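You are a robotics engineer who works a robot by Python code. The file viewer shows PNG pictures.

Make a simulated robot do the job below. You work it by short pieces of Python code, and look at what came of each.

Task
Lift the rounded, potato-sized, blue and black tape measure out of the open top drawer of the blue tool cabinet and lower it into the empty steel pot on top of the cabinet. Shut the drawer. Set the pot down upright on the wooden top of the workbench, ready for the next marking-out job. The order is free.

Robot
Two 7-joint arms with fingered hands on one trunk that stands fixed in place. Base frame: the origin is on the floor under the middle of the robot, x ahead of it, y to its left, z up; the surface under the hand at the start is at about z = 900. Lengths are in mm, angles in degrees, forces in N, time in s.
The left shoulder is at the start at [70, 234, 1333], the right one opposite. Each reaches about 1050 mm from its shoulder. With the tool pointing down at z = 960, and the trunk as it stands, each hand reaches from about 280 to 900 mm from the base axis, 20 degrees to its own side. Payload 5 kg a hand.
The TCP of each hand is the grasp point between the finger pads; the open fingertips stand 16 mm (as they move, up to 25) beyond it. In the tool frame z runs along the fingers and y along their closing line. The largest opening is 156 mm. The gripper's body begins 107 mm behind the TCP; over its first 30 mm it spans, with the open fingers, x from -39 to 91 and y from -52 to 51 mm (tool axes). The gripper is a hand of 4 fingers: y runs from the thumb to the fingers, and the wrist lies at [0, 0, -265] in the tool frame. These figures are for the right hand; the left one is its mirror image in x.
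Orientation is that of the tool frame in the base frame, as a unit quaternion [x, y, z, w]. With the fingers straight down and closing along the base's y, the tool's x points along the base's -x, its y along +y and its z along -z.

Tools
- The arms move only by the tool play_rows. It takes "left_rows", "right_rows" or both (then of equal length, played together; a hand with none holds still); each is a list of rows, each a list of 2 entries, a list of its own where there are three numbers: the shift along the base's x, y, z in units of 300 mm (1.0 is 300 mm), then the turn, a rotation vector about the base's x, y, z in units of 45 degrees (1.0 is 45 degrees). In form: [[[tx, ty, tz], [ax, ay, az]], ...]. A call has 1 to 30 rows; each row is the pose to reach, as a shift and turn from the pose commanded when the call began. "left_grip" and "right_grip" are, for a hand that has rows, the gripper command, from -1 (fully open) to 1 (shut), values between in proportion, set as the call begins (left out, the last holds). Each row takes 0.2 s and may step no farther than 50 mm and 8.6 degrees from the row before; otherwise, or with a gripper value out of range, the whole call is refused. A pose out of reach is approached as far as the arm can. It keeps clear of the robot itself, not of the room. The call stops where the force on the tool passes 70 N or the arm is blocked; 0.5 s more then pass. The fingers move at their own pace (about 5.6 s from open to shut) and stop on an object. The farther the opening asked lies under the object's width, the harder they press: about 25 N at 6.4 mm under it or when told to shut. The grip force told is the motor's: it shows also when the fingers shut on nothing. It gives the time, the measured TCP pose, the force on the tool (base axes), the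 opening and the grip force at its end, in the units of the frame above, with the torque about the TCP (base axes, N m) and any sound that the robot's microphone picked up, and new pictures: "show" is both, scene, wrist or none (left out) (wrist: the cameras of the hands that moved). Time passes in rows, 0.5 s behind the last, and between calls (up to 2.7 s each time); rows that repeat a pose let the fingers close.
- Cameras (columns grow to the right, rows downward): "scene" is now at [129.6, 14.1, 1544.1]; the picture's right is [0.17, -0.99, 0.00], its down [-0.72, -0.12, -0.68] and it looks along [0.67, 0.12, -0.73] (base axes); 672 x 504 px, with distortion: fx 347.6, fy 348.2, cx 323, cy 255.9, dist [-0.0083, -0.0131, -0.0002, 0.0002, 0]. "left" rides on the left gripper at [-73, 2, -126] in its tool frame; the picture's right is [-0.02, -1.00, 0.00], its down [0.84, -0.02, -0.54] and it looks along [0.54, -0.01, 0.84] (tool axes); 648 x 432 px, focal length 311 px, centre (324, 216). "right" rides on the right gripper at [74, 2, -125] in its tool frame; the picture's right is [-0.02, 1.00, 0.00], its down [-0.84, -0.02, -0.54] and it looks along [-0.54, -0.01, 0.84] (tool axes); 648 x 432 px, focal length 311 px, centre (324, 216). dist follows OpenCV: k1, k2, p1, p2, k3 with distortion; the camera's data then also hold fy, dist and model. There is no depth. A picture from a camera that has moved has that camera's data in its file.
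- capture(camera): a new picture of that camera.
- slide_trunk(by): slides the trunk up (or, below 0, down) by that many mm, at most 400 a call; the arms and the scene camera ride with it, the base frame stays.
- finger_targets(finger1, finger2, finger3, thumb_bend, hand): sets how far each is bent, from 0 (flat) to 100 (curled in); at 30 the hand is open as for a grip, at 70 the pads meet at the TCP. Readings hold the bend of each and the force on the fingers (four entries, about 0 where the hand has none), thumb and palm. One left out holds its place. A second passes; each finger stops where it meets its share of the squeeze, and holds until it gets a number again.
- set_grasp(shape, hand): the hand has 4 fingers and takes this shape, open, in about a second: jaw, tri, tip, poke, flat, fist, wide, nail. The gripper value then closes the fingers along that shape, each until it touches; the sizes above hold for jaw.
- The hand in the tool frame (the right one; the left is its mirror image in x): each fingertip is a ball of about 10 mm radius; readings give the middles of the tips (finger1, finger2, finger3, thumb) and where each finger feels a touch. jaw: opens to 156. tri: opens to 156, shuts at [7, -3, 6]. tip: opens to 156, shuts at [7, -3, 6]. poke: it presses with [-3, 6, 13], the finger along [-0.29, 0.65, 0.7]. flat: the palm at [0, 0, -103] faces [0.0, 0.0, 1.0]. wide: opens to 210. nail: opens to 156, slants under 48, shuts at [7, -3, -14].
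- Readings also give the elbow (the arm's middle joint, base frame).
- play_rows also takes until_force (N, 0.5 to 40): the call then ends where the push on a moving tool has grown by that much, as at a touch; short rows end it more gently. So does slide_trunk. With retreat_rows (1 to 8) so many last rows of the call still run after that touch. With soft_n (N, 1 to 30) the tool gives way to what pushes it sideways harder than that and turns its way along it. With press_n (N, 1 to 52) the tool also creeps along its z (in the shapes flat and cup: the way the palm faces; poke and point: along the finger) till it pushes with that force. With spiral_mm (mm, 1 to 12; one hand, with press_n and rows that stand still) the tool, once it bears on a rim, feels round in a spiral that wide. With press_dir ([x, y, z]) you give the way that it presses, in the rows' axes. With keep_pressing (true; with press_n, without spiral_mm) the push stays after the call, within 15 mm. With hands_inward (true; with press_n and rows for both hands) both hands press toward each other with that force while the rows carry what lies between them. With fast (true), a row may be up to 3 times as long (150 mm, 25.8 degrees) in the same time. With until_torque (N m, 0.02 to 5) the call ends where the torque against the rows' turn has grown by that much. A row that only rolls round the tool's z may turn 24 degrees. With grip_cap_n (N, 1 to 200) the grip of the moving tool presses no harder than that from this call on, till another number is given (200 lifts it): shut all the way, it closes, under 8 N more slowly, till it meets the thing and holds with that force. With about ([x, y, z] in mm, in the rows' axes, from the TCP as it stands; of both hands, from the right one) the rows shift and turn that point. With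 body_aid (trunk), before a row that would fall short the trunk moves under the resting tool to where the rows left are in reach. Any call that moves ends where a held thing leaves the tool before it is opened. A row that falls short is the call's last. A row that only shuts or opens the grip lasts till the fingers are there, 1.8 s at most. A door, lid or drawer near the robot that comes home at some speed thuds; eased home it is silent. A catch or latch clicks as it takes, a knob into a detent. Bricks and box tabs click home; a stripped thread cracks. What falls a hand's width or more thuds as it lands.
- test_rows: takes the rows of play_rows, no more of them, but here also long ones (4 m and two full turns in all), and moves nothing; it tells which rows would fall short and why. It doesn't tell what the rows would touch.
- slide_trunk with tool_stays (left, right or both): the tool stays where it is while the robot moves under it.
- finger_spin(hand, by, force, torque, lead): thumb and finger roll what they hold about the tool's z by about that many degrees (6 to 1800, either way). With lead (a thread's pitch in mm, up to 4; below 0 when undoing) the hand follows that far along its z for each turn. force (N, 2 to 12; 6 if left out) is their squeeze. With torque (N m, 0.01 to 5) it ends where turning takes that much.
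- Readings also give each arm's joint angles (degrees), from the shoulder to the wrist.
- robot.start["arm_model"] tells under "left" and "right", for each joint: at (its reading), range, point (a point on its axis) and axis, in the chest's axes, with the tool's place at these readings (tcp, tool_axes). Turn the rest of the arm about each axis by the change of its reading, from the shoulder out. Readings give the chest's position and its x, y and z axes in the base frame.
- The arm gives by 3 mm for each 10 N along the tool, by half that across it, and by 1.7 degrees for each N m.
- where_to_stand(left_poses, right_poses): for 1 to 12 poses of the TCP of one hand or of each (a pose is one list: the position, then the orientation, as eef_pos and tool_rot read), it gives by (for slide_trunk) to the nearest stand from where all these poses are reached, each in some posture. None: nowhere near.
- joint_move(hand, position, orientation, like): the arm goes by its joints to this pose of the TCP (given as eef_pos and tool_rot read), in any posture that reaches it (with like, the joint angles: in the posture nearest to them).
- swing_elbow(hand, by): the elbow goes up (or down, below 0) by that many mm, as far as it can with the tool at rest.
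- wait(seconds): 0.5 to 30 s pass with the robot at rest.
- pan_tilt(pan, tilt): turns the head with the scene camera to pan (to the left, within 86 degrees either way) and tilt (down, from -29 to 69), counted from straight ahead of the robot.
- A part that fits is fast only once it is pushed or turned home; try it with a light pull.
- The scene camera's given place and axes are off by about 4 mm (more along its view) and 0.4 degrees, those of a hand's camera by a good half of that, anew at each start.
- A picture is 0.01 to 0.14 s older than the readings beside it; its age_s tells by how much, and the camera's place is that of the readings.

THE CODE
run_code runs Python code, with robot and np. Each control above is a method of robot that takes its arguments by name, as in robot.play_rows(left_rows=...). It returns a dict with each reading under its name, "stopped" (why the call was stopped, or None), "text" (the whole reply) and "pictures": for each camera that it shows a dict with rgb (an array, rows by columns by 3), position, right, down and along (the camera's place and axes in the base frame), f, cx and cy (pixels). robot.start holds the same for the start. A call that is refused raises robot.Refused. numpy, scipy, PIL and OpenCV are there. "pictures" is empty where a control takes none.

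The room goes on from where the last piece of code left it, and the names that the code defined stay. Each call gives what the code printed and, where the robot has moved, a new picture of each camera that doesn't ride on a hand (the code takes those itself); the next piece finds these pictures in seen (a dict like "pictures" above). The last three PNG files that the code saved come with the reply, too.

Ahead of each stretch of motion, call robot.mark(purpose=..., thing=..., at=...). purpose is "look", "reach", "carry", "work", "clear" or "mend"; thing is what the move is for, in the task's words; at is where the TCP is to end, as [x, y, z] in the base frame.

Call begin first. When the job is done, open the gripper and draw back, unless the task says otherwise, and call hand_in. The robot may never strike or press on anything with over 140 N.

Request:
begin()

```text
The code runs in /workdir/runs/start0.
time_s: 0.0
left_eef_pos: [443.5, 613.6, 1299.9]
left_tool_rot: [0.001, 1.0, 0.0, -0.001]
left_force: [0.6, 0.0, 0.8]
left_torque: [0.0, 0.01, 0.0]
left_grip_width: 155.8
left_finger_force: 0.1
left_shape: jaw
left_bend: [30.0, 30.0, 30.0, 30.0]
left_finger forces: [0.0, 0.0, 0.0, 0.1, 0.0, 0.0]
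left_fingertips: [[-21.9, 87.7, 5.9], [22.3, 88.5, 5.8], [22.3, -88.7, 5.5], [-21.7, -88.0, 5.5]]
left_joint angles: [30.0, 111.6, -18.6, 84.7, -72.1, 104.2, -102.1]
left_elbow: [35.4, 566.7, 1451.8]
right_eef_pos: [534.4, 17.5, 1319.0]
right_tool_rot: [-0.001, 1.0, -0.001, 0.0]
right_force: [-0.6, -0.4, -0.1]
right_torque: [0.01, 0.03, 0.0]
right_grip_width: 155.7
right_finger_force: 0.0
right_shape: jaw
right_bend: [30.0, 30.0, 30.0, 30.0]
right_finger forces: [0.0, 0.0, 0.0, 0.0, 0.0, 0.1]
right_fingertips: [[21.5, 87.5, 6.0], [-22.2, 87.1, 5.7], [-21.5, -86.5, 6.1], [22.3, -87.3, 6.5]]
right_joint angles: [98.6, 24.3, -65.3, 103.3, 105.5, -115.2, -5.8]
right_elbow: [397.2, -347.9, 1396.7]
trunk travel left (down, up): [-718.0, 222.0]
chest position: [0.6, 0.4, 1333.2]
chest axes: [[1.0, 0.0, -0.0001], [0.0, 1.0, -0.0002], [0.0001, 0.0002, 1.0]]
head pan, tilt: [9.8, 46.9]
at 0 s; pictures: scene
```

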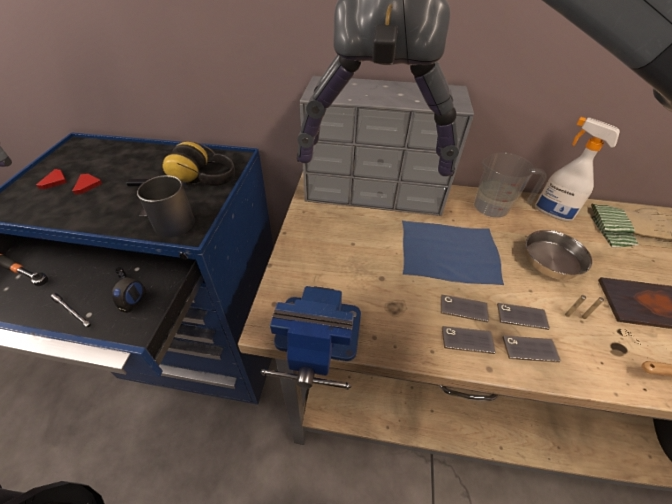

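```python
from PIL import Image
import json
print(robot.start.keys())
print(robot.start['arm_model'])
print({k:v for k,v in robot.start['pictures']['scene'].items() if k!='rgb'})
def save(p,name,scale=1,crop=None):
    im=Image.fromarray(p['rgb'])
    if crop: im=im.crop(crop)
    im=im.resize((int(im.width*scale),int(im.height*scale)),Image.LANCZOS); im.save(name)
S0=robot.start['pictures']['scene']
r=robot.capture(camera='left'); L0=r['pictures']['left']; print({k:v for k,v in L0.items() if k!='rgb'})
r=robot.capture(camera='right'); R0=r['pictures']['right']
save(S0,'s0.png',2); save(L0,'l0.png',2); save(R0,'r0.png',2)
```

```text
dict_keys(['stopped', 'text', 'time_s', 'left_eef_pos', 'left_tool_rot', 'left_force', 'left_torque', 'left_grip_width', 'left_finger_force', 'left_shape', 'left_bend', 'left_finger forces', 'left_fingertips', 'left_joint angles', 'left_elbow', 'right_eef_pos', 'right_tool_rot', 'right_force', 'right_torque', 'right_grip_width', 'right_finger_force', 'right_shape', 'right_bend', 'right_finger forces', 'right_fingertips', 'right_joint angles', 'right_elbow', 'trunk travel left (down, up)', 'chest position', 'chest axes', 'head pan, tilt', 'pictures', 'arm_model'])
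{'left': {'at': [29.98, 111.61, -18.64, 84.71, -72.12, 104.16, -102.09], 'range': [[-66.0, 170.0], [-23.0, 147.0], [-147.0, 147.0], [2.0, 144.0], [-164.0, 164.0], [-115.0, 115.0], [-172.0, 172.0]], 'point': [[69.8, 156.7, 0.1], [69.8, 233.3, 0.1], [50.4, 331.3, 33.8], [37.0, 563.8, 119.4], [156.2, 621.3, 162.3], [442.9, 613.3, 232.6], [442.9, 613.3, 177.6]], 'axis': [[0.0, -1.0, -0.0002], [0.8662, -0.0001, 0.4998], [0.1841, -0.9296, -0.3193], [0.1634, 0.3492, -0.9227], [-0.9481, -0.203, -0.2448], [-0.2094, 0.9778, 0.0003], [-0.0001, -0.0004, 1.0]], 'slides': [False, False, False, False, False, False, False], 'tcp': [442.9, 613.4, -32.0], 'tool_axes': [[-1.0, 0.0, -0.0001], [0.0, 1.0, 0.0004], [0.0001, 0.0004, -1.0]]}, 'right': {'at': [98.63, 24.3, -65.29, 103.3, 105.45, -115.17, -5.83], 'range': [[-66.0, 170.0], [-23.0, 147.0], [-147.0, 147.0], [2.0, 144.0], [-164.0, 164.0], [-115.0, 115.0], [-172.0, 172.0]], 'point': [[69.8, -157.3, 0.1], [69.8, -233.9, 0.0], [164.8, -277.3, 14.5], [396.5, -351.3, 63.5], [440.0, -236.4, 129.0], [533.7, 15.4, 251.3], [533.7, 15.5, 196.3]], 'axis': [[0.0, -1.0, -0.0002], [0.1502, 0.0002, -0.9887], [0.9011, -0.4115, 0.1368], [-0.3065, -0.3812, 0.8722], [0.0912, 0.9003, 0.4255], [0.9949, -0.1008, 0.0], [0.0001, 0.0003, -1.0]], 'slides': [False, False, False, False, False, False, False], 'tcp': [533.7, 15.5, -13.4], 'tool_axes': [[-1.0, -0.0008, -0.0001], [-0.0008, 1.0, 0.0003], [0.0001, 0.0003, -1.0]]}}
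{'position': array([ 129.6,   14.1, 1544.1]), 'right': array([ 1.704e-01, -9.854e-01,  2.000e-04]), 'down': array([-0.7198, -0.1246, -0.683 ]), 'along': array([ 0.673 ,  0.1162, -0.7305]), 'f': 347.6, 'cx': 323.0, 'cy': 255.9, 'fy': 348.2, 'dist': array([-0.0083, -0.0131, -0.0002,  0.0002,  0.    ]), 'model': 'radial', 'age_s': 0.036}
{'position': array([ 517. ,  615.5, 1426. ]), 'right': array([ 2.450e-02, -9.997e-01, -9.000e-04]), 'down': array([-0.8379, -0.0211,  0.5454]), 'along': array([-0.5452, -0.0126, -0.8382]), 'f': 310.6, 'cx': 324.0, 'cy': 216.0, 'age_s': 0.017}
at 0 s; pictures: s0.png, l0.png, r0.png
```

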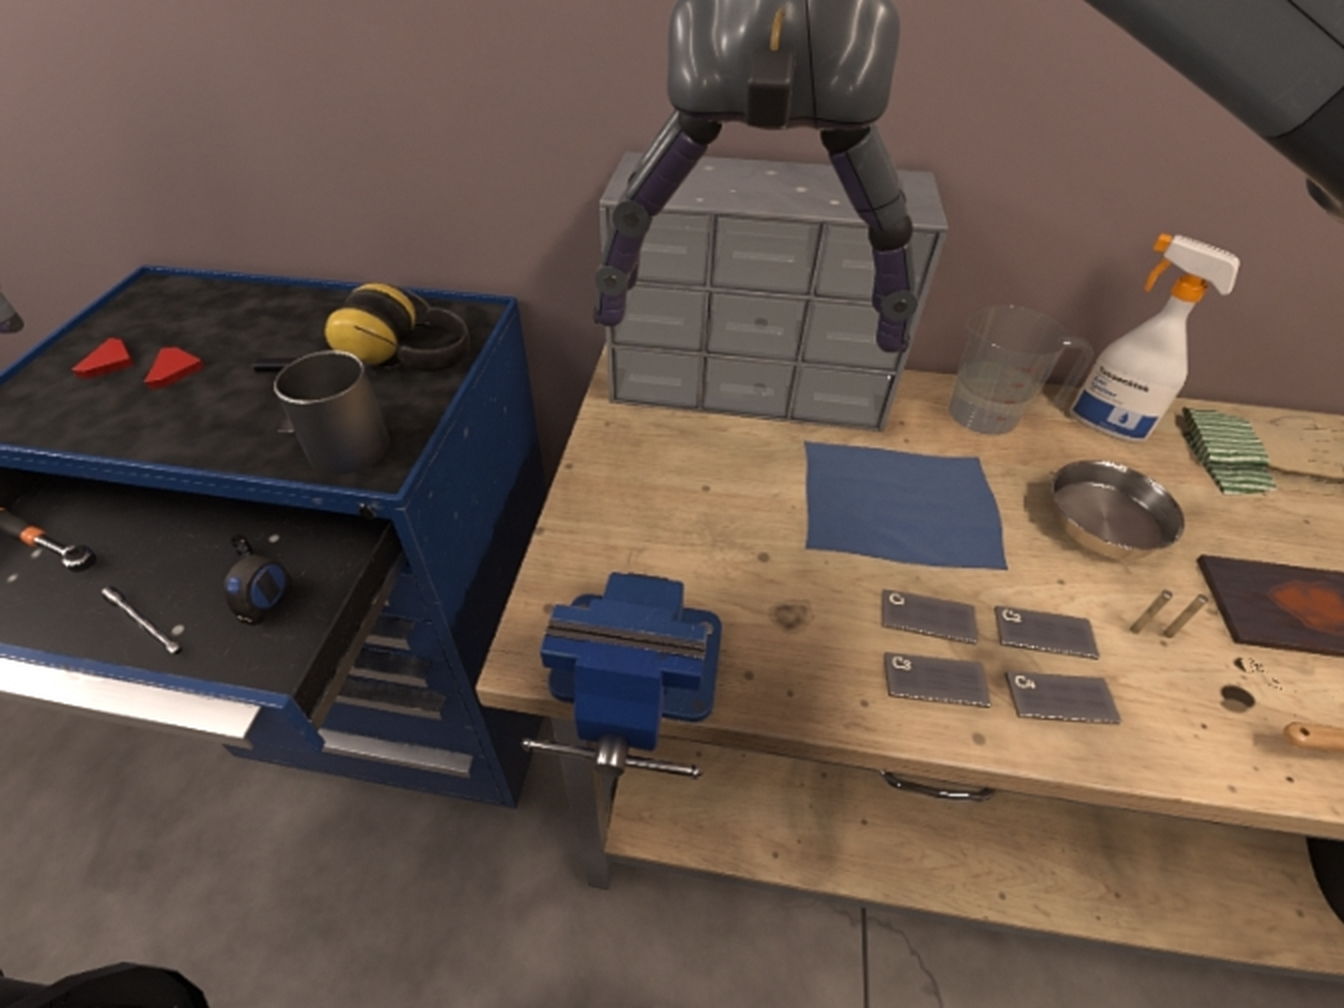

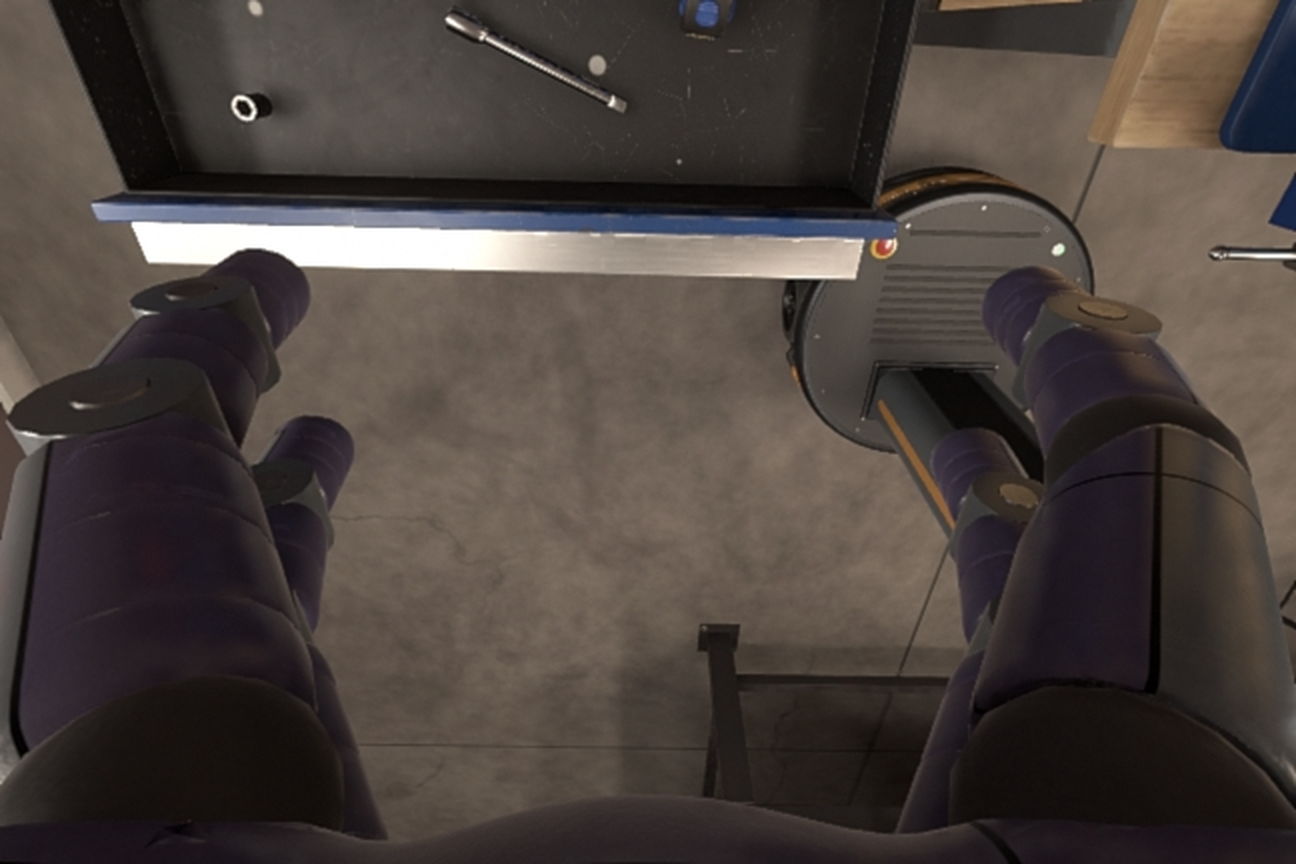

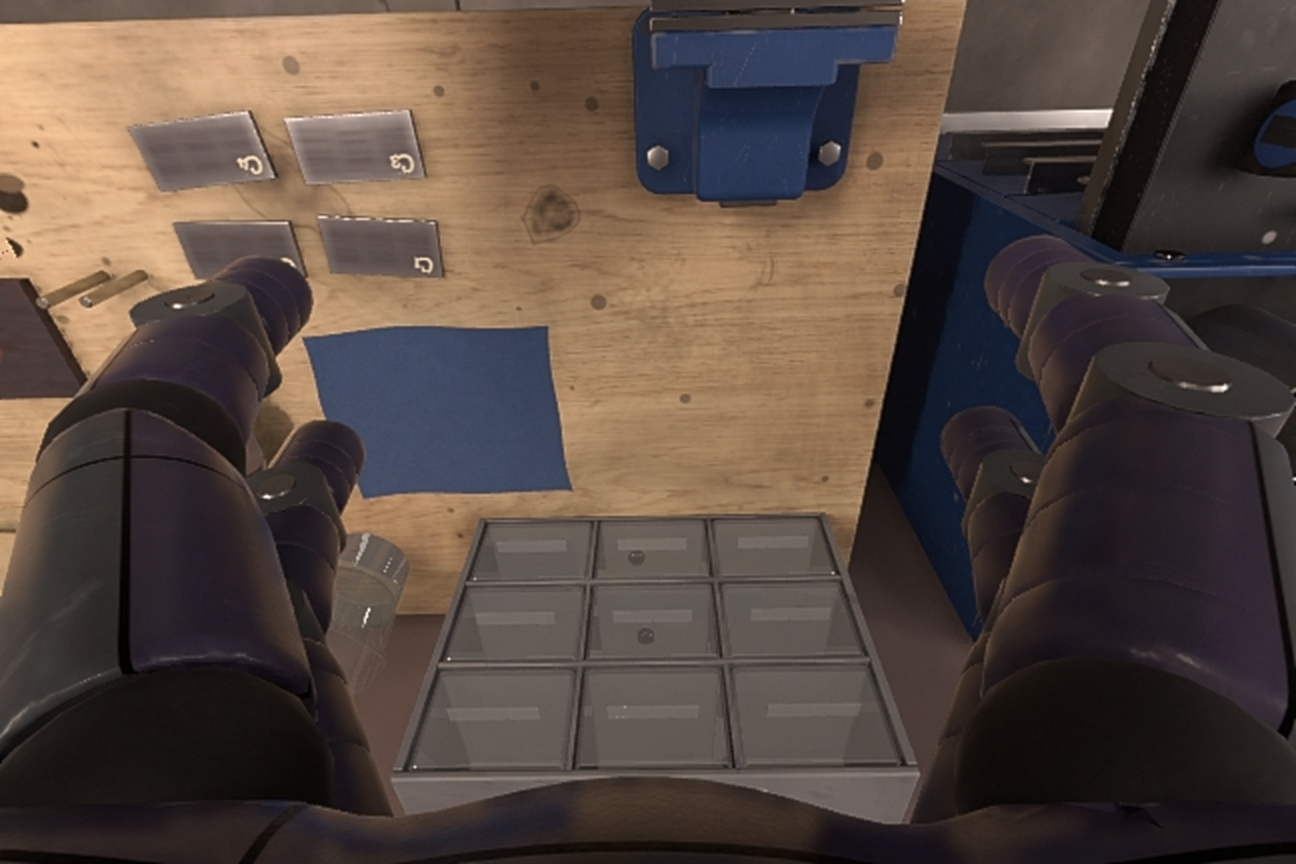

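```python
robot.mark(purpose="look", thing="tape measure, steel pot and drawer", at=[443.5,613.6,1299.9])
r=robot.pan_tilt(pan=40,tilt=43)
print(r['text'])
S1=r['pictures']['scene']
print({k:v for k,v in S1.items() if k!='rgb'})
save(S1,'s1.png',2)
save(S0,'s0c.png',5,(0,120,280,380))
```

```text
time_s: 1.4
left_eef_pos: [443.5, 613.6, 1299.9]
left_tool_rot: [0.001, 1.0, 0.0, -0.001]
left_force: [-0.3, 0.5, -0.2]
left_torque: [-0.02, -0.01, 0.0]
left_grip_width: 155.8
left_finger_force: 0.0
left_shape: jaw
left_bend: [30.0, 30.0, 30.0, 30.0]
left_finger forces: [0.0, 0.0, 0.0, 0.0, 0.0, 0.0]
left_fingertips: [[-21.9, 87.7, 5.9], [22.3, 88.5, 5.8], [22.3, -88.7, 5.5], [-21.7, -88.0, 5.5]]
left_joint angles: [30.0, 111.6, -18.6, 84.7, -72.1, 104.2, -102.1]
left_elbow: [35.4, 566.7, 1451.8]
right_eef_pos: [534.5, 17.5, 1319.0]
right_tool_rot: [-0.002, 1.0, -0.001, 0.0]
right_force: [-0.1, 0.9, -0.2]
right_torque: [-0.01, 0.01, 0.03]
right_grip_width: 155.7
right_finger_force: 0.0
right_shape: jaw
right_bend: [30.0, 30.0, 30.0, 30.0]
right_finger forces: [0.0, 0.0, 0.1, 0.1, 0.0, 0.0]
right_fingertips: [[21.5, 87.5, 6.0], [-22.2, 87.1, 5.7], [-21.5, -86.5, 6.1], [22.3, -87.3, 6.5]]
right_joint angles: [98.6, 24.3, -65.3, 103.3, 105.5, -115.2, -5.8]
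right_elbow: [397.2, -347.9, 1396.7]
trunk travel left (down, up): [-718.0, 222.0]
chest position: [0.6, 0.4, 1333.2]
chest axes: [[1.0, 0.0, -0.0002], [0.0, 1.0, -0.0002], [0.0002, 0.0002, 1.0]]
head pan, tilt: [39.9, 42.9]
{'position': array([ 114.6,   54.1, 1549.8]), 'right': array([ 6.417e-01, -7.670e-01,  1.000e-04]), 'down': array([-0.5225, -0.4372, -0.732 ]), 'along': array([ 0.5614,  0.4697, -0.6813]), 'f': 347.6, 'cx': 323.0, 'cy': 255.9, 'fy': 348.2, 'dist': array([-0.0083, -0.0131, -0.0002,  0.0002,  0.    ]), 'model': 'radial', 'age_s': 0.018}
at 1 s; pictures: scene, s1.png, s0c.png
```

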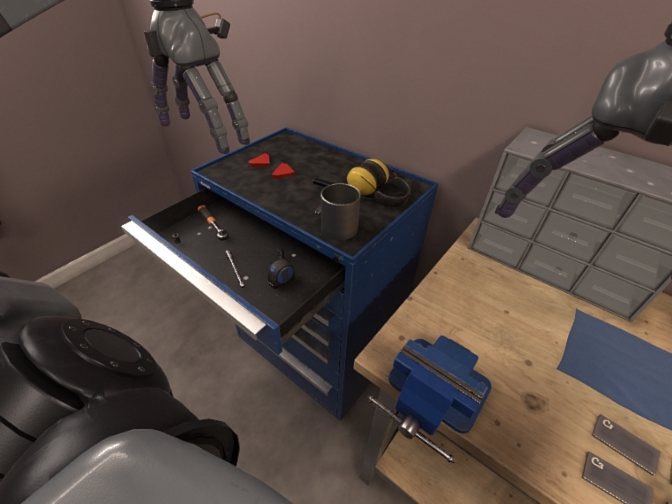

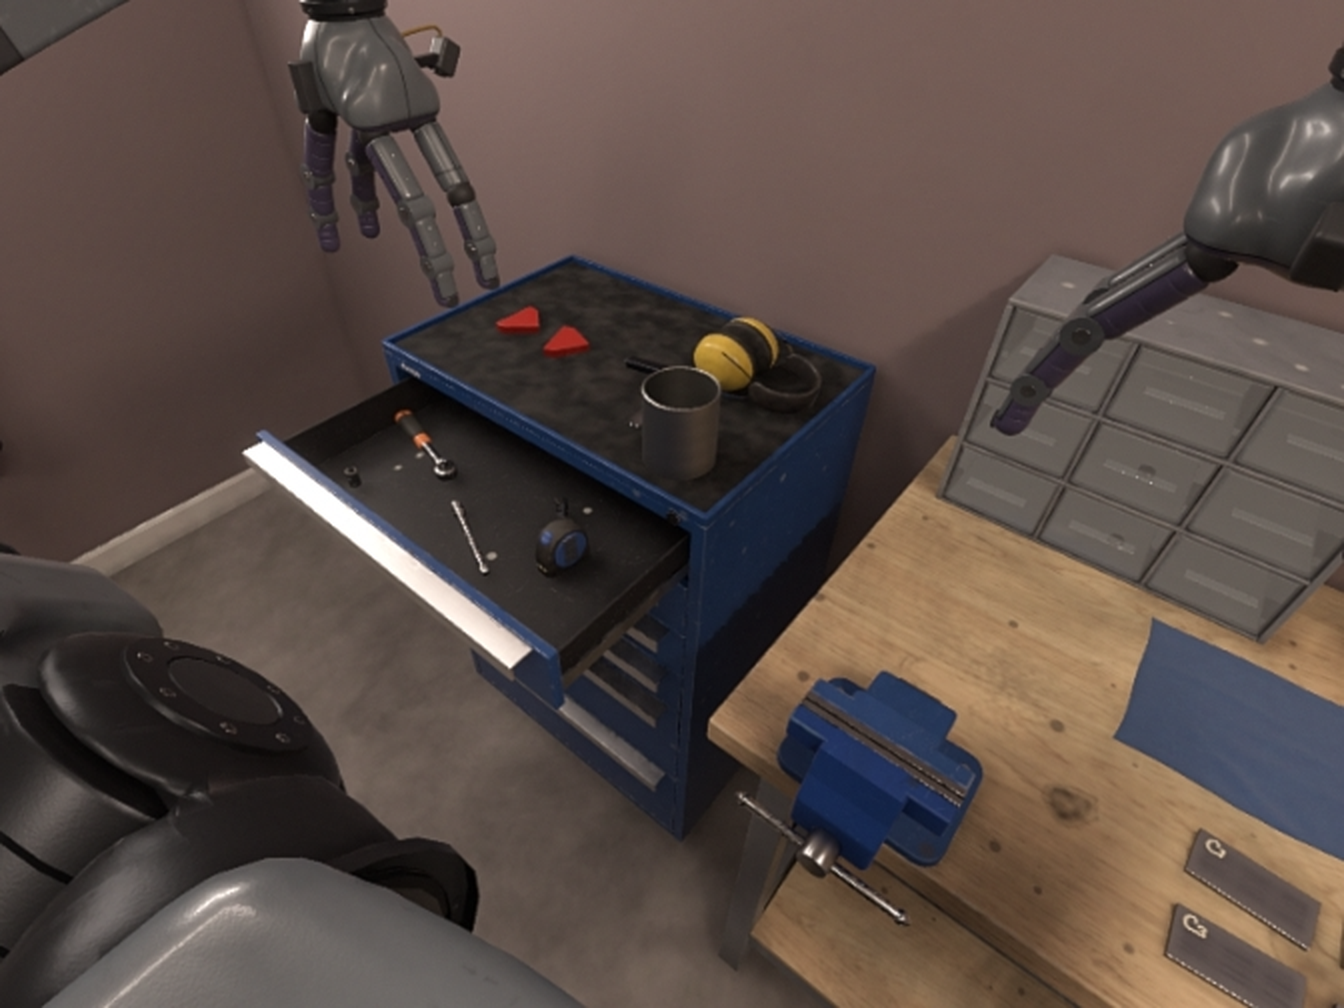

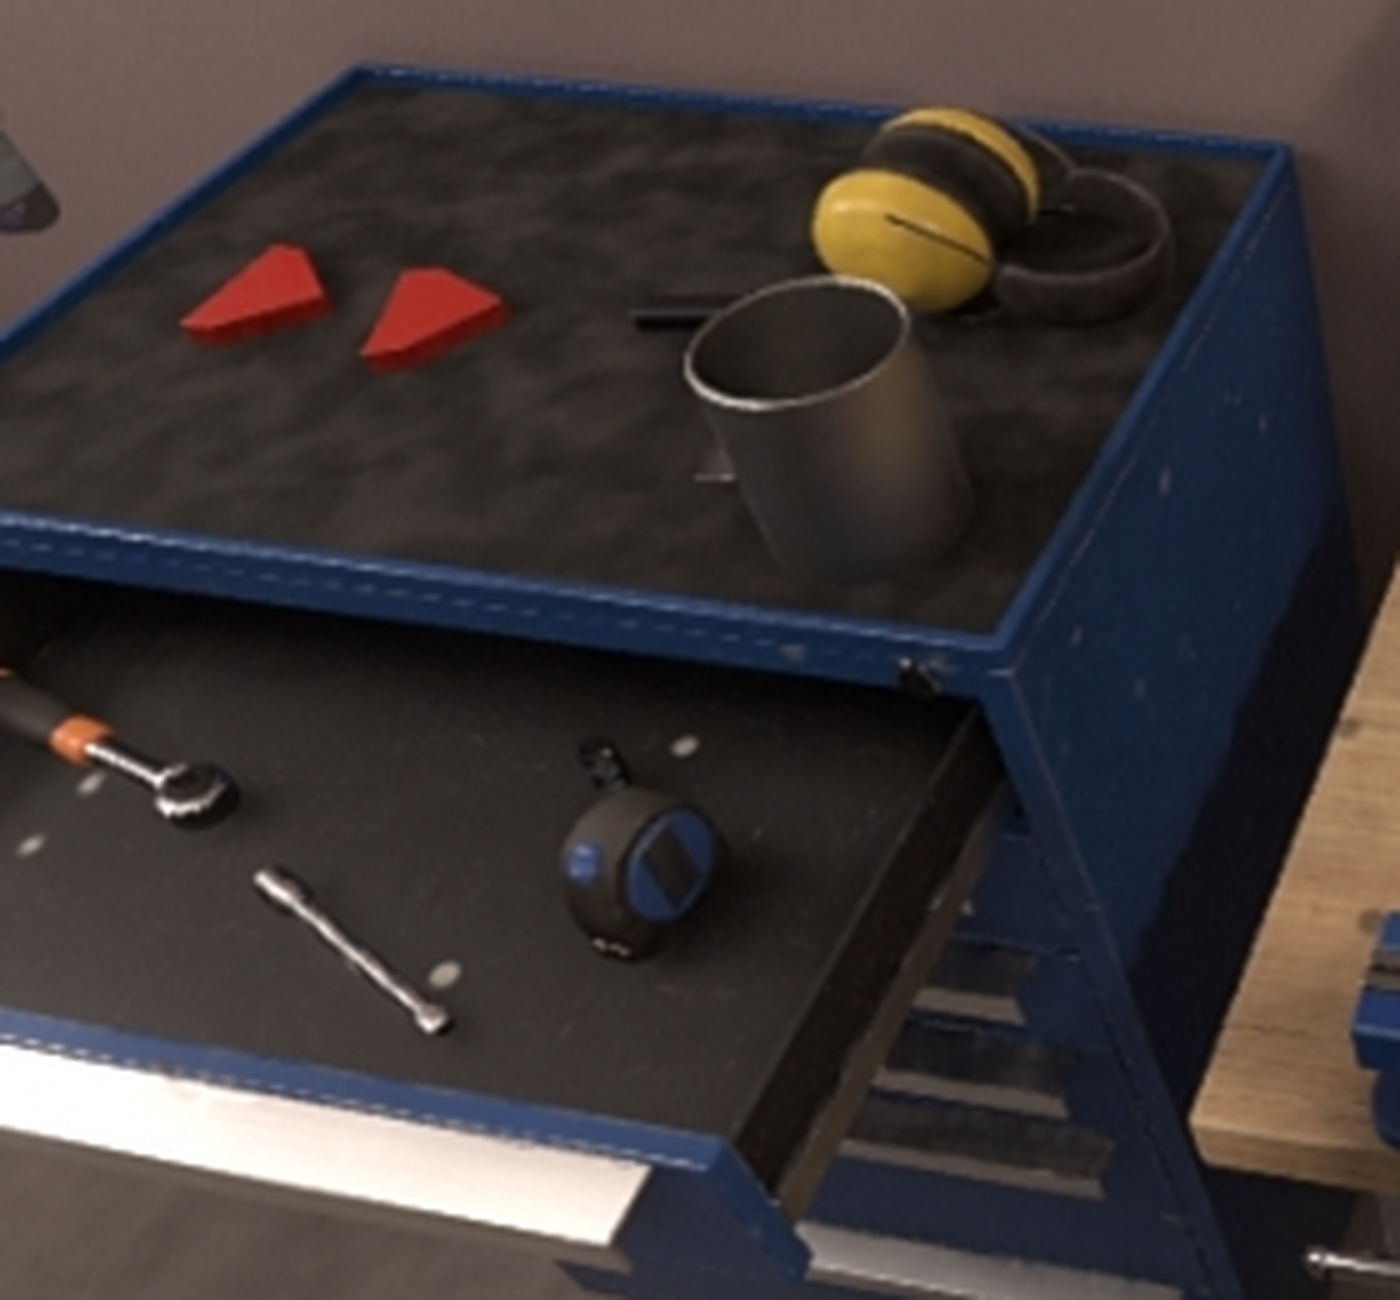

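```python
import cv2
from scipy.spatial.transform import Rotation as Rot
def ray(p,uv):
    u,v=uv
    fx=p['f']; fy=p.get('fy',fx)
    if 'dist' in p:
        K=np.array([[fx,0,p['cx']],[0,fy,p['cy']],[0,0,1]])
        x,y=cv2.undistortPoints(np.array([[[u,v]]],float),K,np.array(p['dist'],float))[0,0]
    else: x=(u-p['cx'])/fx; y=(v-p['cy'])/fy
    d=np.array(p['right'])*x+np.array(p['down'])*y+np.array(p['along'])
    return np.array(p['position'],float), d/np.linalg.norm(d)
def onz(p,uv,z):
    o,d=ray(p,uv); return o+d*(z-o[2])/d[2]
def tri(*obs):
    A=np.zeros((3,3));b=np.zeros(3);rs=[]
    for p,uv in obs:
        o,d=ray(p,uv);M=np.eye(3)-np.outer(d,d);A+=M;b+=M@o;rs.append((o,M))
    X=np.linalg.solve(A,b)
    return X.round(1),[round(float(np.linalg.norm(M@(X-o))),1) for o,M in rs]
def proj(p,X):
    X=np.atleast_2d(np.array(X,float))-p['position']
    c=np.stack([X@p['right'],X@p['down'],X@p['along']],1)
    fx=p['f']; fy=p.get('fy',fx)
    K=np.array([[fx,0,p['cx']],[0,fy,p['cy']],[0,0,1]],float)
    uv,_=cv2.projectPoints(c,np.zeros(3),np.zeros(3),K,np.array(p.get('dist',np.zeros(5)),float))
    return uv[:,0]
from PIL import ImageDraw
def zoom(p,name,crop,scale,gamma=0.7,pts=None,grid=10):
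    a=(255*(p['rgb']/255.)**gamma).astype(np.uint8)
    im=Image.fromarray(a).crop(crop); im=im.resize((im.width*scale,im.height*scale),Image.BICUBIC)
    d=ImageDraw.Draw(im)
    for u in range(-(-crop[0]//grid)*grid,crop[2],grid):
        x=(u-crop[0]+.5)*scale; d.line([x,0,x,8],fill='yellow'); d.text((x+2,8),str(u),fill='yellow')
    for v in range(-(-crop[1]//grid)*grid,crop[3],grid):
        y=(v-crop[1]+.5)*scale; d.line([0,y,8,y],fill='yellow'); d.text((10,y-4),str(v),fill='yellow')
    if pts is not None:
        for u,v in proj(p,pts):
            x=(u-crop[0]+.5)*scale;y=(v-crop[1]+.5)*scale; d.ellipse([x-1.5,y-1.5,x+1.5,y+1.5],fill='red')
    im.save(name)
def unz(crop,scale,xy): return (xy[0]/scale+crop[0]-.5, xy[1]/scale+crop[1]-.5)
zoom(S1,'a.png',(230,150,400,350),6)
zoom(L0,'b.png',(200,0,470,150),5)
zoom(R0,'c.png',(500,0,648,200),6)
h=lambda x,y:(x/2-.5,y/2-.5)
print('spot',tri((L0,h(597,64)),(S1,h(491,555)),(S0,h(177,630))))
print('spot2',tri((R0,h(1269,237)),(S1,h(587,510)),(S0,h(274,539))))
print('ext',tri((L0,h(617,103)),(S1,h(484,569)),(S0,h(173,647))))
print('handle corner R',tri((L0,h(856,278)),(S1,h(510,667)),(S0,h(244,737))))
print('handle corner L',tri((L0,h(147,262)),(S1,h(244,453))))
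print('knot',tri((R0,h(550,212)),(S1,h(1072,804)),(S0,h(790,614))))
print('knot',tri((R0,h(598,302)),(S1,h(1056,725)),(S0,h(763,557))))
```

```text
spot (array([492.9, 657.3, 836.4]), [1.2, 1.4, 2.0])
spot2 (array([647. , 615.4, 837.2]), [2.0, 2.7, 1.1])
ext (array([466.2, 640.3, 843. ]), [1.9, 0.3, 1.8])
handle corner R (array([350. , 439.9, 925.6]), [1.6, 1.7, 2.7])
handle corner L (array([ 348.9, 1019.5,  925.8]), [1.6, 1.6])
knot (array([587. , -66.3, 915.1]), [1.2, 0.2, 1.1])
knot (array([669.2, -32.1, 906.9]), [2.1, 2.1, 0.3])
at 1 s; pictures: a.png, b.png, c.png
```

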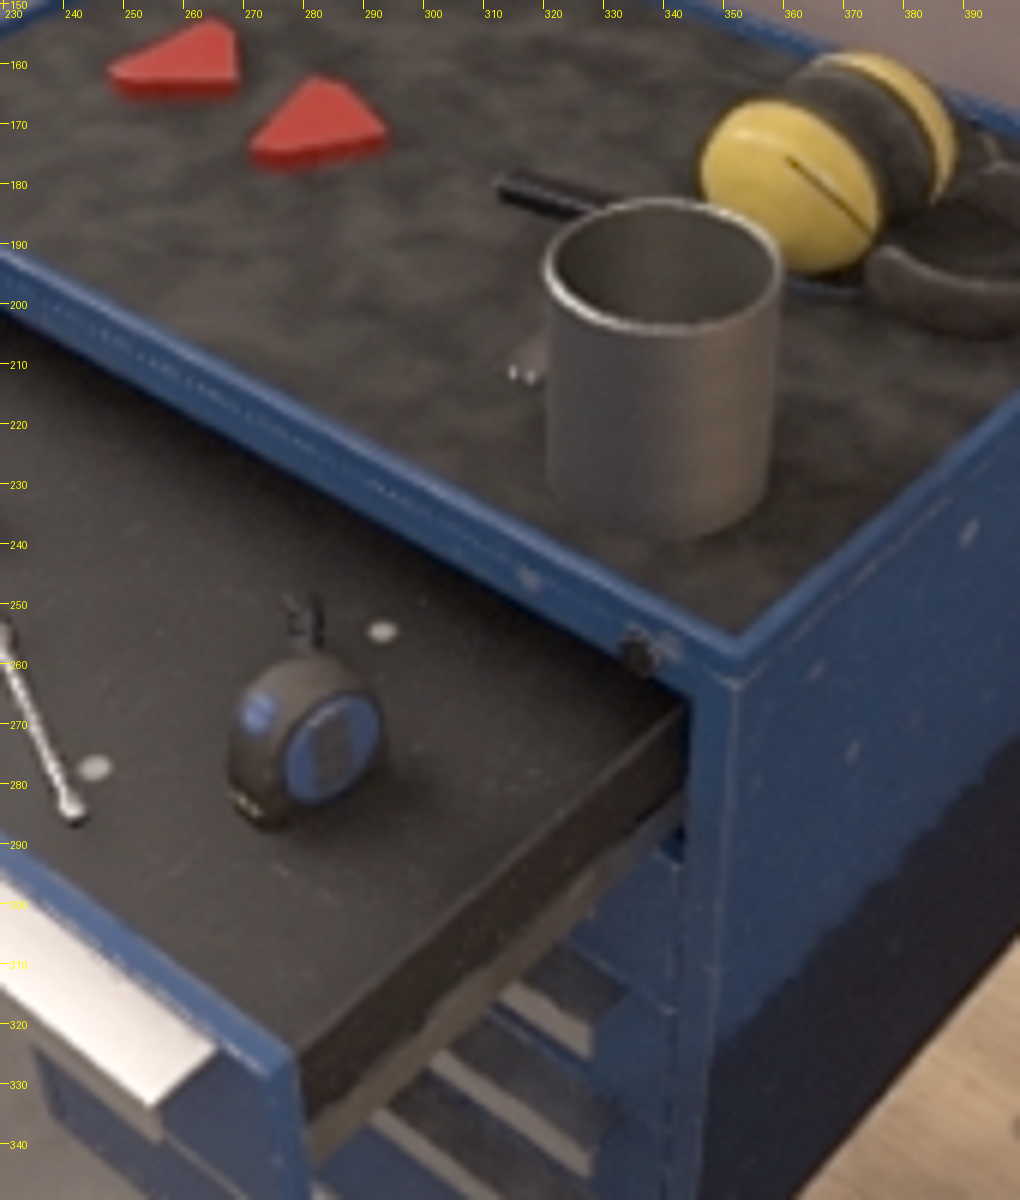

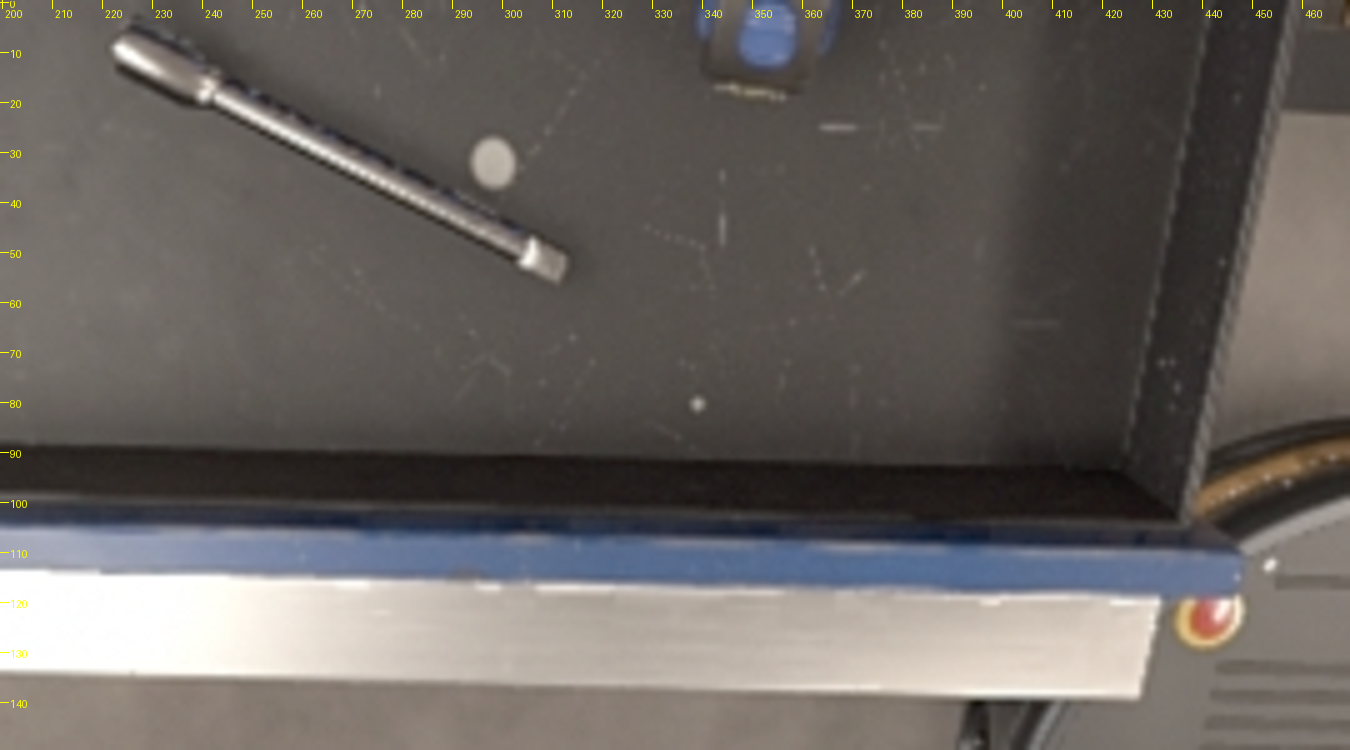

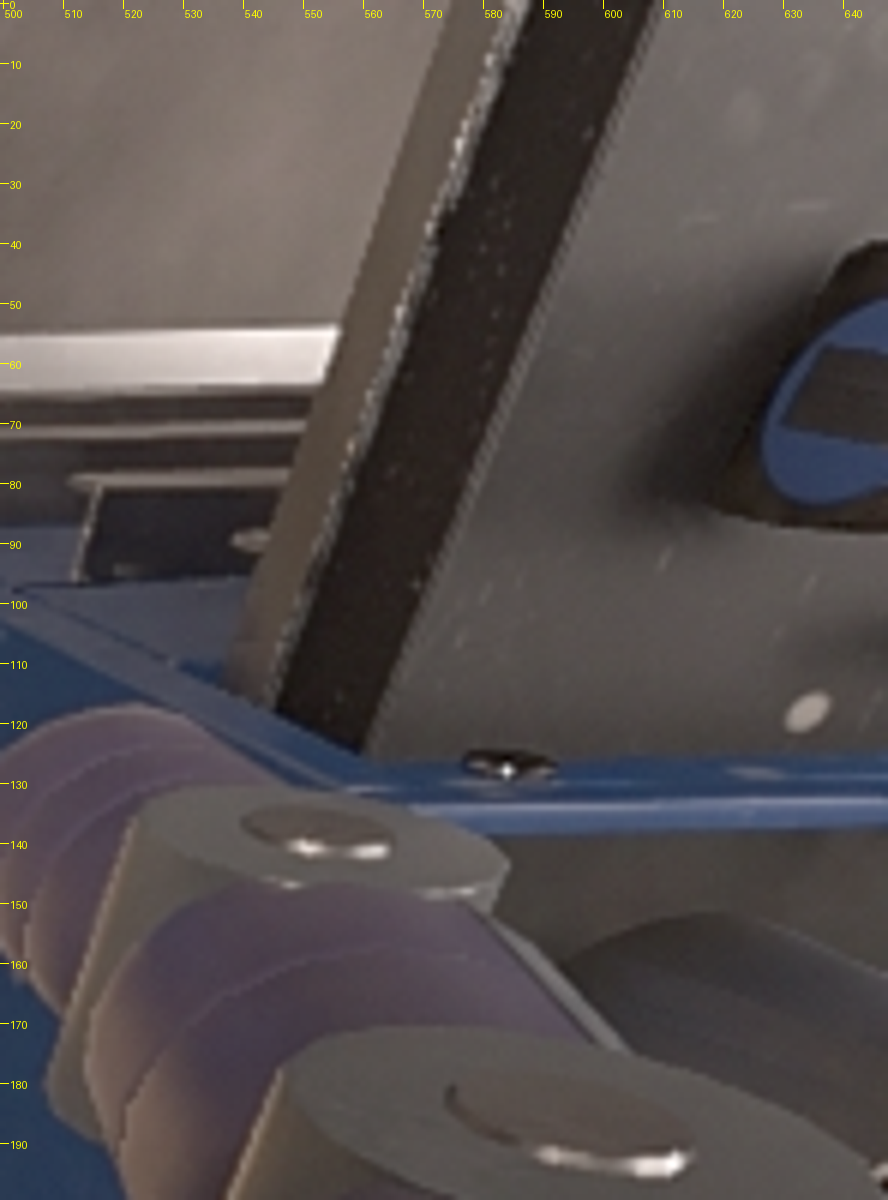

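```python
print('button',tri((L0,(353,6)),(S1,(272.5,268)),(S0,(116,292))))
print('hook',tri((L0,(349.5,18)),(S1,(270.7,283.5)),(S0,(122,308.7))))
print('lock',tri((R0,(584,127)),(S1,(336,258)),(S0,(183,255))))
print('disc',tri((R0,(643,65)),(S1,(284.8,274.3)),(S0,(133.5,293))))
print('front corner',tri((L0,(447,118.5)),(S1,(275.3,328.5)),(S0,(141.5,353.5))))
print('front corner L',tri((L0,h(98,221)),(S1,h(258,433))))
for z in (950,960,970,980,990):
    print(z,'corners',[onz(S1,p,z).round() for p in [(352,258),h(385,342),h(574,256),h(874,368)]], onz(R0,(620,133.3),z).round())
zoom(S1,'a.png',(300,170,380,260),12)
zoom(S0,'b.png',(120,160,210,260),12)
zoom(S1,'c.png',(250,235,310,300),16,gamma=0.5)
```

```text
button (array([528.6, 574.6, 898.1]), [1.5, 1.1, 1.9])
hook (array([514.8, 574.6, 849.1]), [2.7, 1.2, 2.8])
lock (array([627.4, 437.7, 944.3]), [2.7, 2.9, 1.0])
disc (array([547.4, 548.6, 875.1]), [2.6, 2.4, 0.5])
front corner (array([384.4, 415.5, 926.9]), [2.5, 2.1, 1.2])
front corner L (array([ 383.1, 1037.4,  934. ]), [1.6, 1.6])
950 corners [array([650., 407., 950.]), array([ 650., 1091.,  950.]), array([1117., 1093.,  950.]), array([1113.,  406.,  950.])] [636. 492. 950.]
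960 corners [array([641., 401., 960.]), array([ 641., 1074.,  960.]), array([1100., 1076.,  960.]), array([1096.,  400.,  960.])] [632. 483. 960.]
970 corners [array([632., 395., 970.]), array([ 632., 1057.,  970.]), array([1083., 1058.,  970.]), array([1079.,  394.,  970.])] [629. 473. 970.]
980 corners [array([623., 389., 980.]), array([ 623., 1039.,  980.]), array([1067., 1041.,  980.]), array([1063.,  388.,  980.])] [625. 463. 980.]
990 corners [array([614., 383., 990.]), array([ 614., 1022.,  990.]), array([1050., 1024.,  990.]), array([1046.,  382.,  990.])] [622. 454. 990.]
at 1 s; pictures: a.png, b.png, c.png
```

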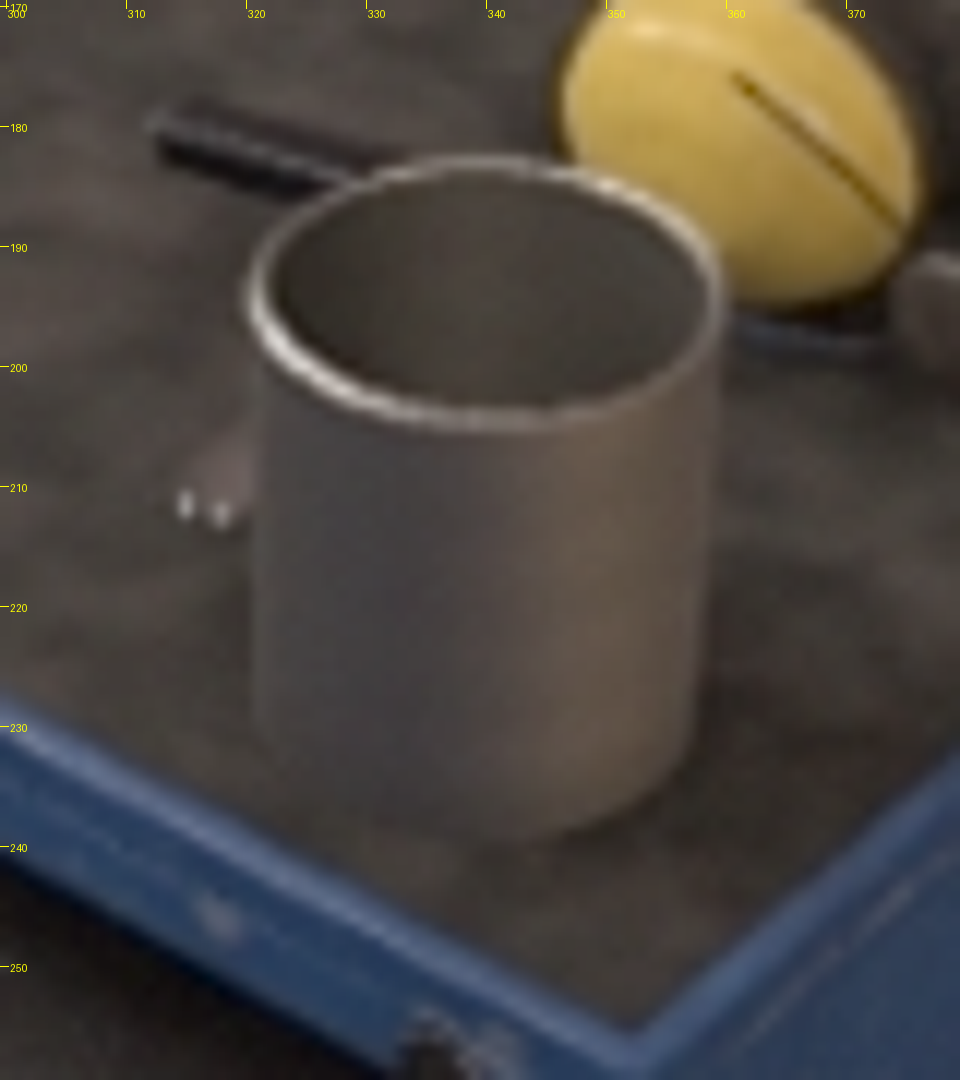

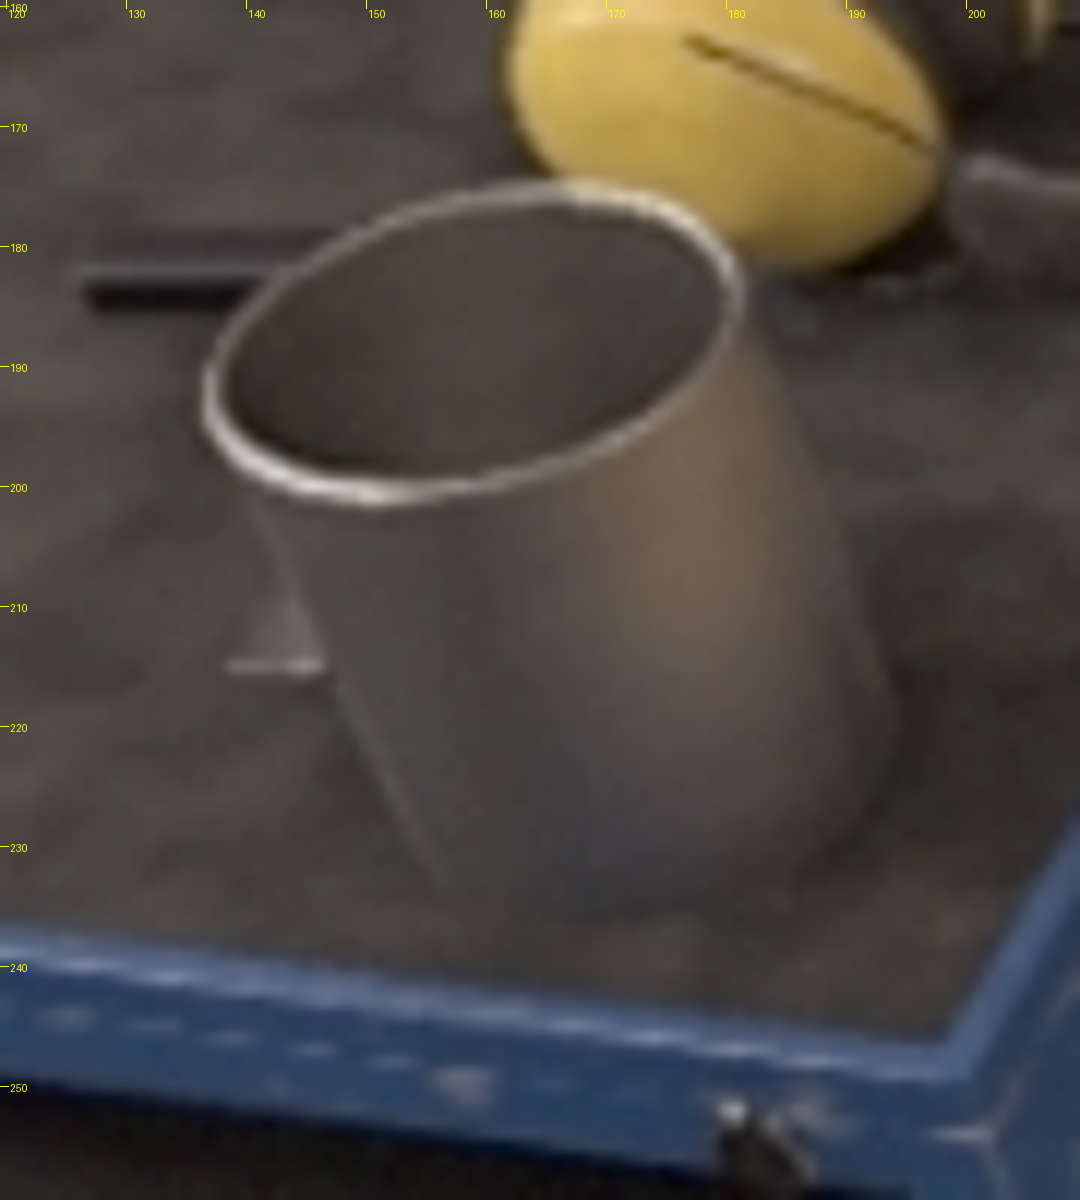

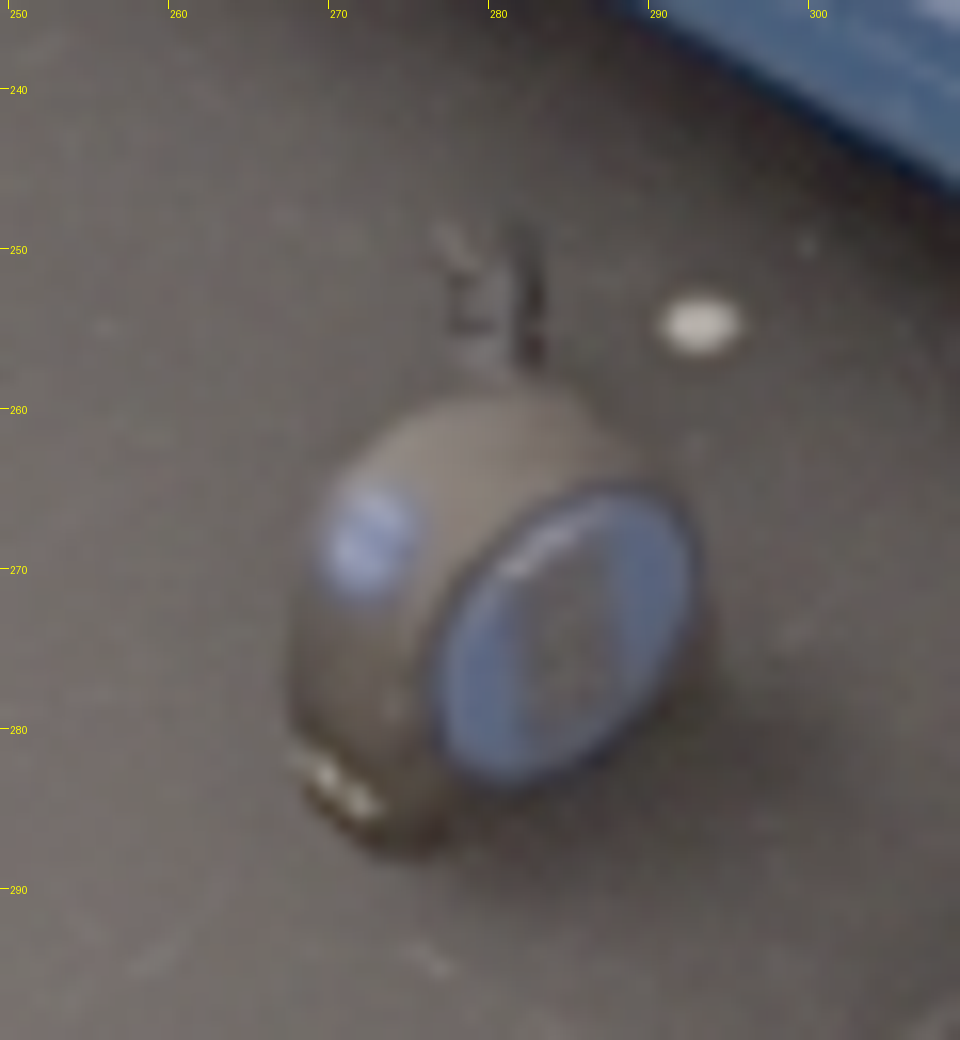

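```python
from scipy.optimize import least_squares
c1=(300,170,380,260); c0=(120,160,210,260)
rim1=[unz(c1,12,p) for p in [(256,300),(275,243),(340,190),(410,168),(480,161),(545,168),(610,187),(680,225),(718,290),(695,355),(630,398),(560,417),(490,422),(410,413),(340,390),(285,352)]]
rim0=[unz(c0,12,p) for p in [(210,392),(235,328),(300,268),(400,215),(490,193),(580,190),(660,207),(715,245),(737,295),(712,365),(640,425),(560,463),(470,487),(380,493),(290,480),(235,448)]]
def circ(P):
    A=np.c_[2*P[:,:2],np.ones(len(P))]; s=np.linalg.lstsq(A,(P[:,:2]**2).sum(1),rcond=None)[0]
    r=np.sqrt(s[2]+s[0]**2+s[1]**2); return s[:2].round(1),round(r,1),round(float(np.std(np.linalg.norm(P[:,:2]-s[:2],axis=1))),2)
for z in (1060,1070,1080,1090,1100):
    print(z,circ(np.array([onz(S1,p,z) for p in rim1])),circ(np.array([onz(S0,p,z) for p in rim0])))
for z in (960,965,970,975):
    print(z,[onz(S1,unz(c1,12,p),z).round() for p in [(500,840),(600,815),(680,760),(280,770)]], onz(R0,(617,151.5),z).round(),onz(R0,(595,159),z).round())
print('socket',onz(S1,(280.3,257),837), 'metal thing',onz(S1,(316,212),970), 'bar',onz(S1,(312,181),975),onz(S1,(372,198),975),'ear',onz(S1,(361,180),1005))
ct=(250,235,310,300)
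def ony(p,uv,y):
    o,d=ray(p,uv); return o+d*(y-o[1])/d[1]
for p in [(625,485),(700,570),(640,710),(510,785),(432,690),(500,555)]:
    print(ony(S1,unz(ct,16,p),550).round())
for uv in [(339,3),(366.5,3),(340.5,14),(360,17)]: print(onz(L0,uv,872).round(), onz(L0,uv,850).round())
print('drawer right wall', onz(L0,(455,0),915),onz(L0,(436,103),915),onz(L0,(441,0),837))
```

```text
1060 (array([726.2, 508.7]), np.float64(49.8), 0.55) (array([726.1, 506.7]), np.float64(49.5), 0.5)
1070 (array([713.7, 499.4]), np.float64(48.8), 0.53) (array([713.8, 496.5]), np.float64(48.5), 0.49)
1080 (array([701.3, 490.1]), np.float64(47.8), 0.52) (array([701.4, 486.4]), np.float64(47.5), 0.48)
1090 (array([688.8, 480.8]), np.float64(46.8), 0.51) (array([689.1, 476.2]), np.float64(46.4), 0.47)
1100 (array([676.3, 471.6]), np.float64(45.8), 0.5) (array([676.8, 466. ]), np.float64(45.4), 0.45)
960 [array([680., 465., 960.]), array([700., 453., 960.]), array([727., 451., 960.]), array([667., 517., 960.])] [663. 493. 960.] [675. 463. 960.]
965 [array([675., 461., 965.]), array([695., 450., 965.]), array([722., 447., 965.]), array([662., 513., 965.])] [661. 488. 965.] [673. 458. 965.]
970 [array([670., 458., 970.]), array([690., 446., 970.]), array([717., 444., 970.]), array([658., 509., 970.])] [659. 483. 970.] [671. 453. 970.]
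975 [array([665., 454., 975.]), array([685., 443., 975.]), array([712., 441., 975.]), array([653., 505., 975.])] [657. 478. 975.] [669. 449. 975.]
socket [616.02525653 640.66265085 837.        ] metal thing [719.35053946 585.92925388 970.        ] bar [831.73967265 699.42095912 975.        ] [873.53711074 500.21671486 975.        ] ear [ 893.15735802  556.59091889 1005.        ]
[564. 550. 900.]
[579. 550. 868.]
[563. 550. 847.]
[532. 550. 854.]
[518. 550. 888.]
[535. 550. 906.]
[531. 594. 872.] [532. 593. 850.]
[532. 554. 872.] [533. 551. 850.]
[517. 591. 872.] [517. 590. 850.]
[514. 562. 872.] [514. 560. 850.]
drawer right wall [537.06987135 439.4565639  915.        ] [402.90501699 435.42977848 915.        ] [539.60004444 434.37167886 837.        ]
at 1 s; pictures: none, as the robot has not moved
```

```python
def onx(p,uv,x):
    o,d=ray(p,uv); return o+d*(x-o[0])/d[0]
T=np.array([534.4,17.5,1319.0])
for n,p,x in [('base',(700,130),512),('j2',(630,217),501),('j3',(610,279),502),('tip',(607,313),512),('tbase',(848,135),512),('tj2',(892,232),512),('tj3',(898,305),502),('ttip',(890,338),512)]:
    X=onx(S0,h(*p),x)-T; print(n,round(X[1],1),round(-X[2],1))
zoom(S0,'a.png',(285,20,475,190),6)
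zoom(S1,'b.png',(135,0,265,165),7)
```

```text
base 35.3 -100.2
j2 70.3 -57.5
j3 83.2 -19.1
tip 88.4 9.8
tbase -38.4 -102.2
tj2 -71.2 -55.5
tj3 -83.0 -18.8
ttip -86.1 8.8
at 1 s; pictures: a.png, b.png
```

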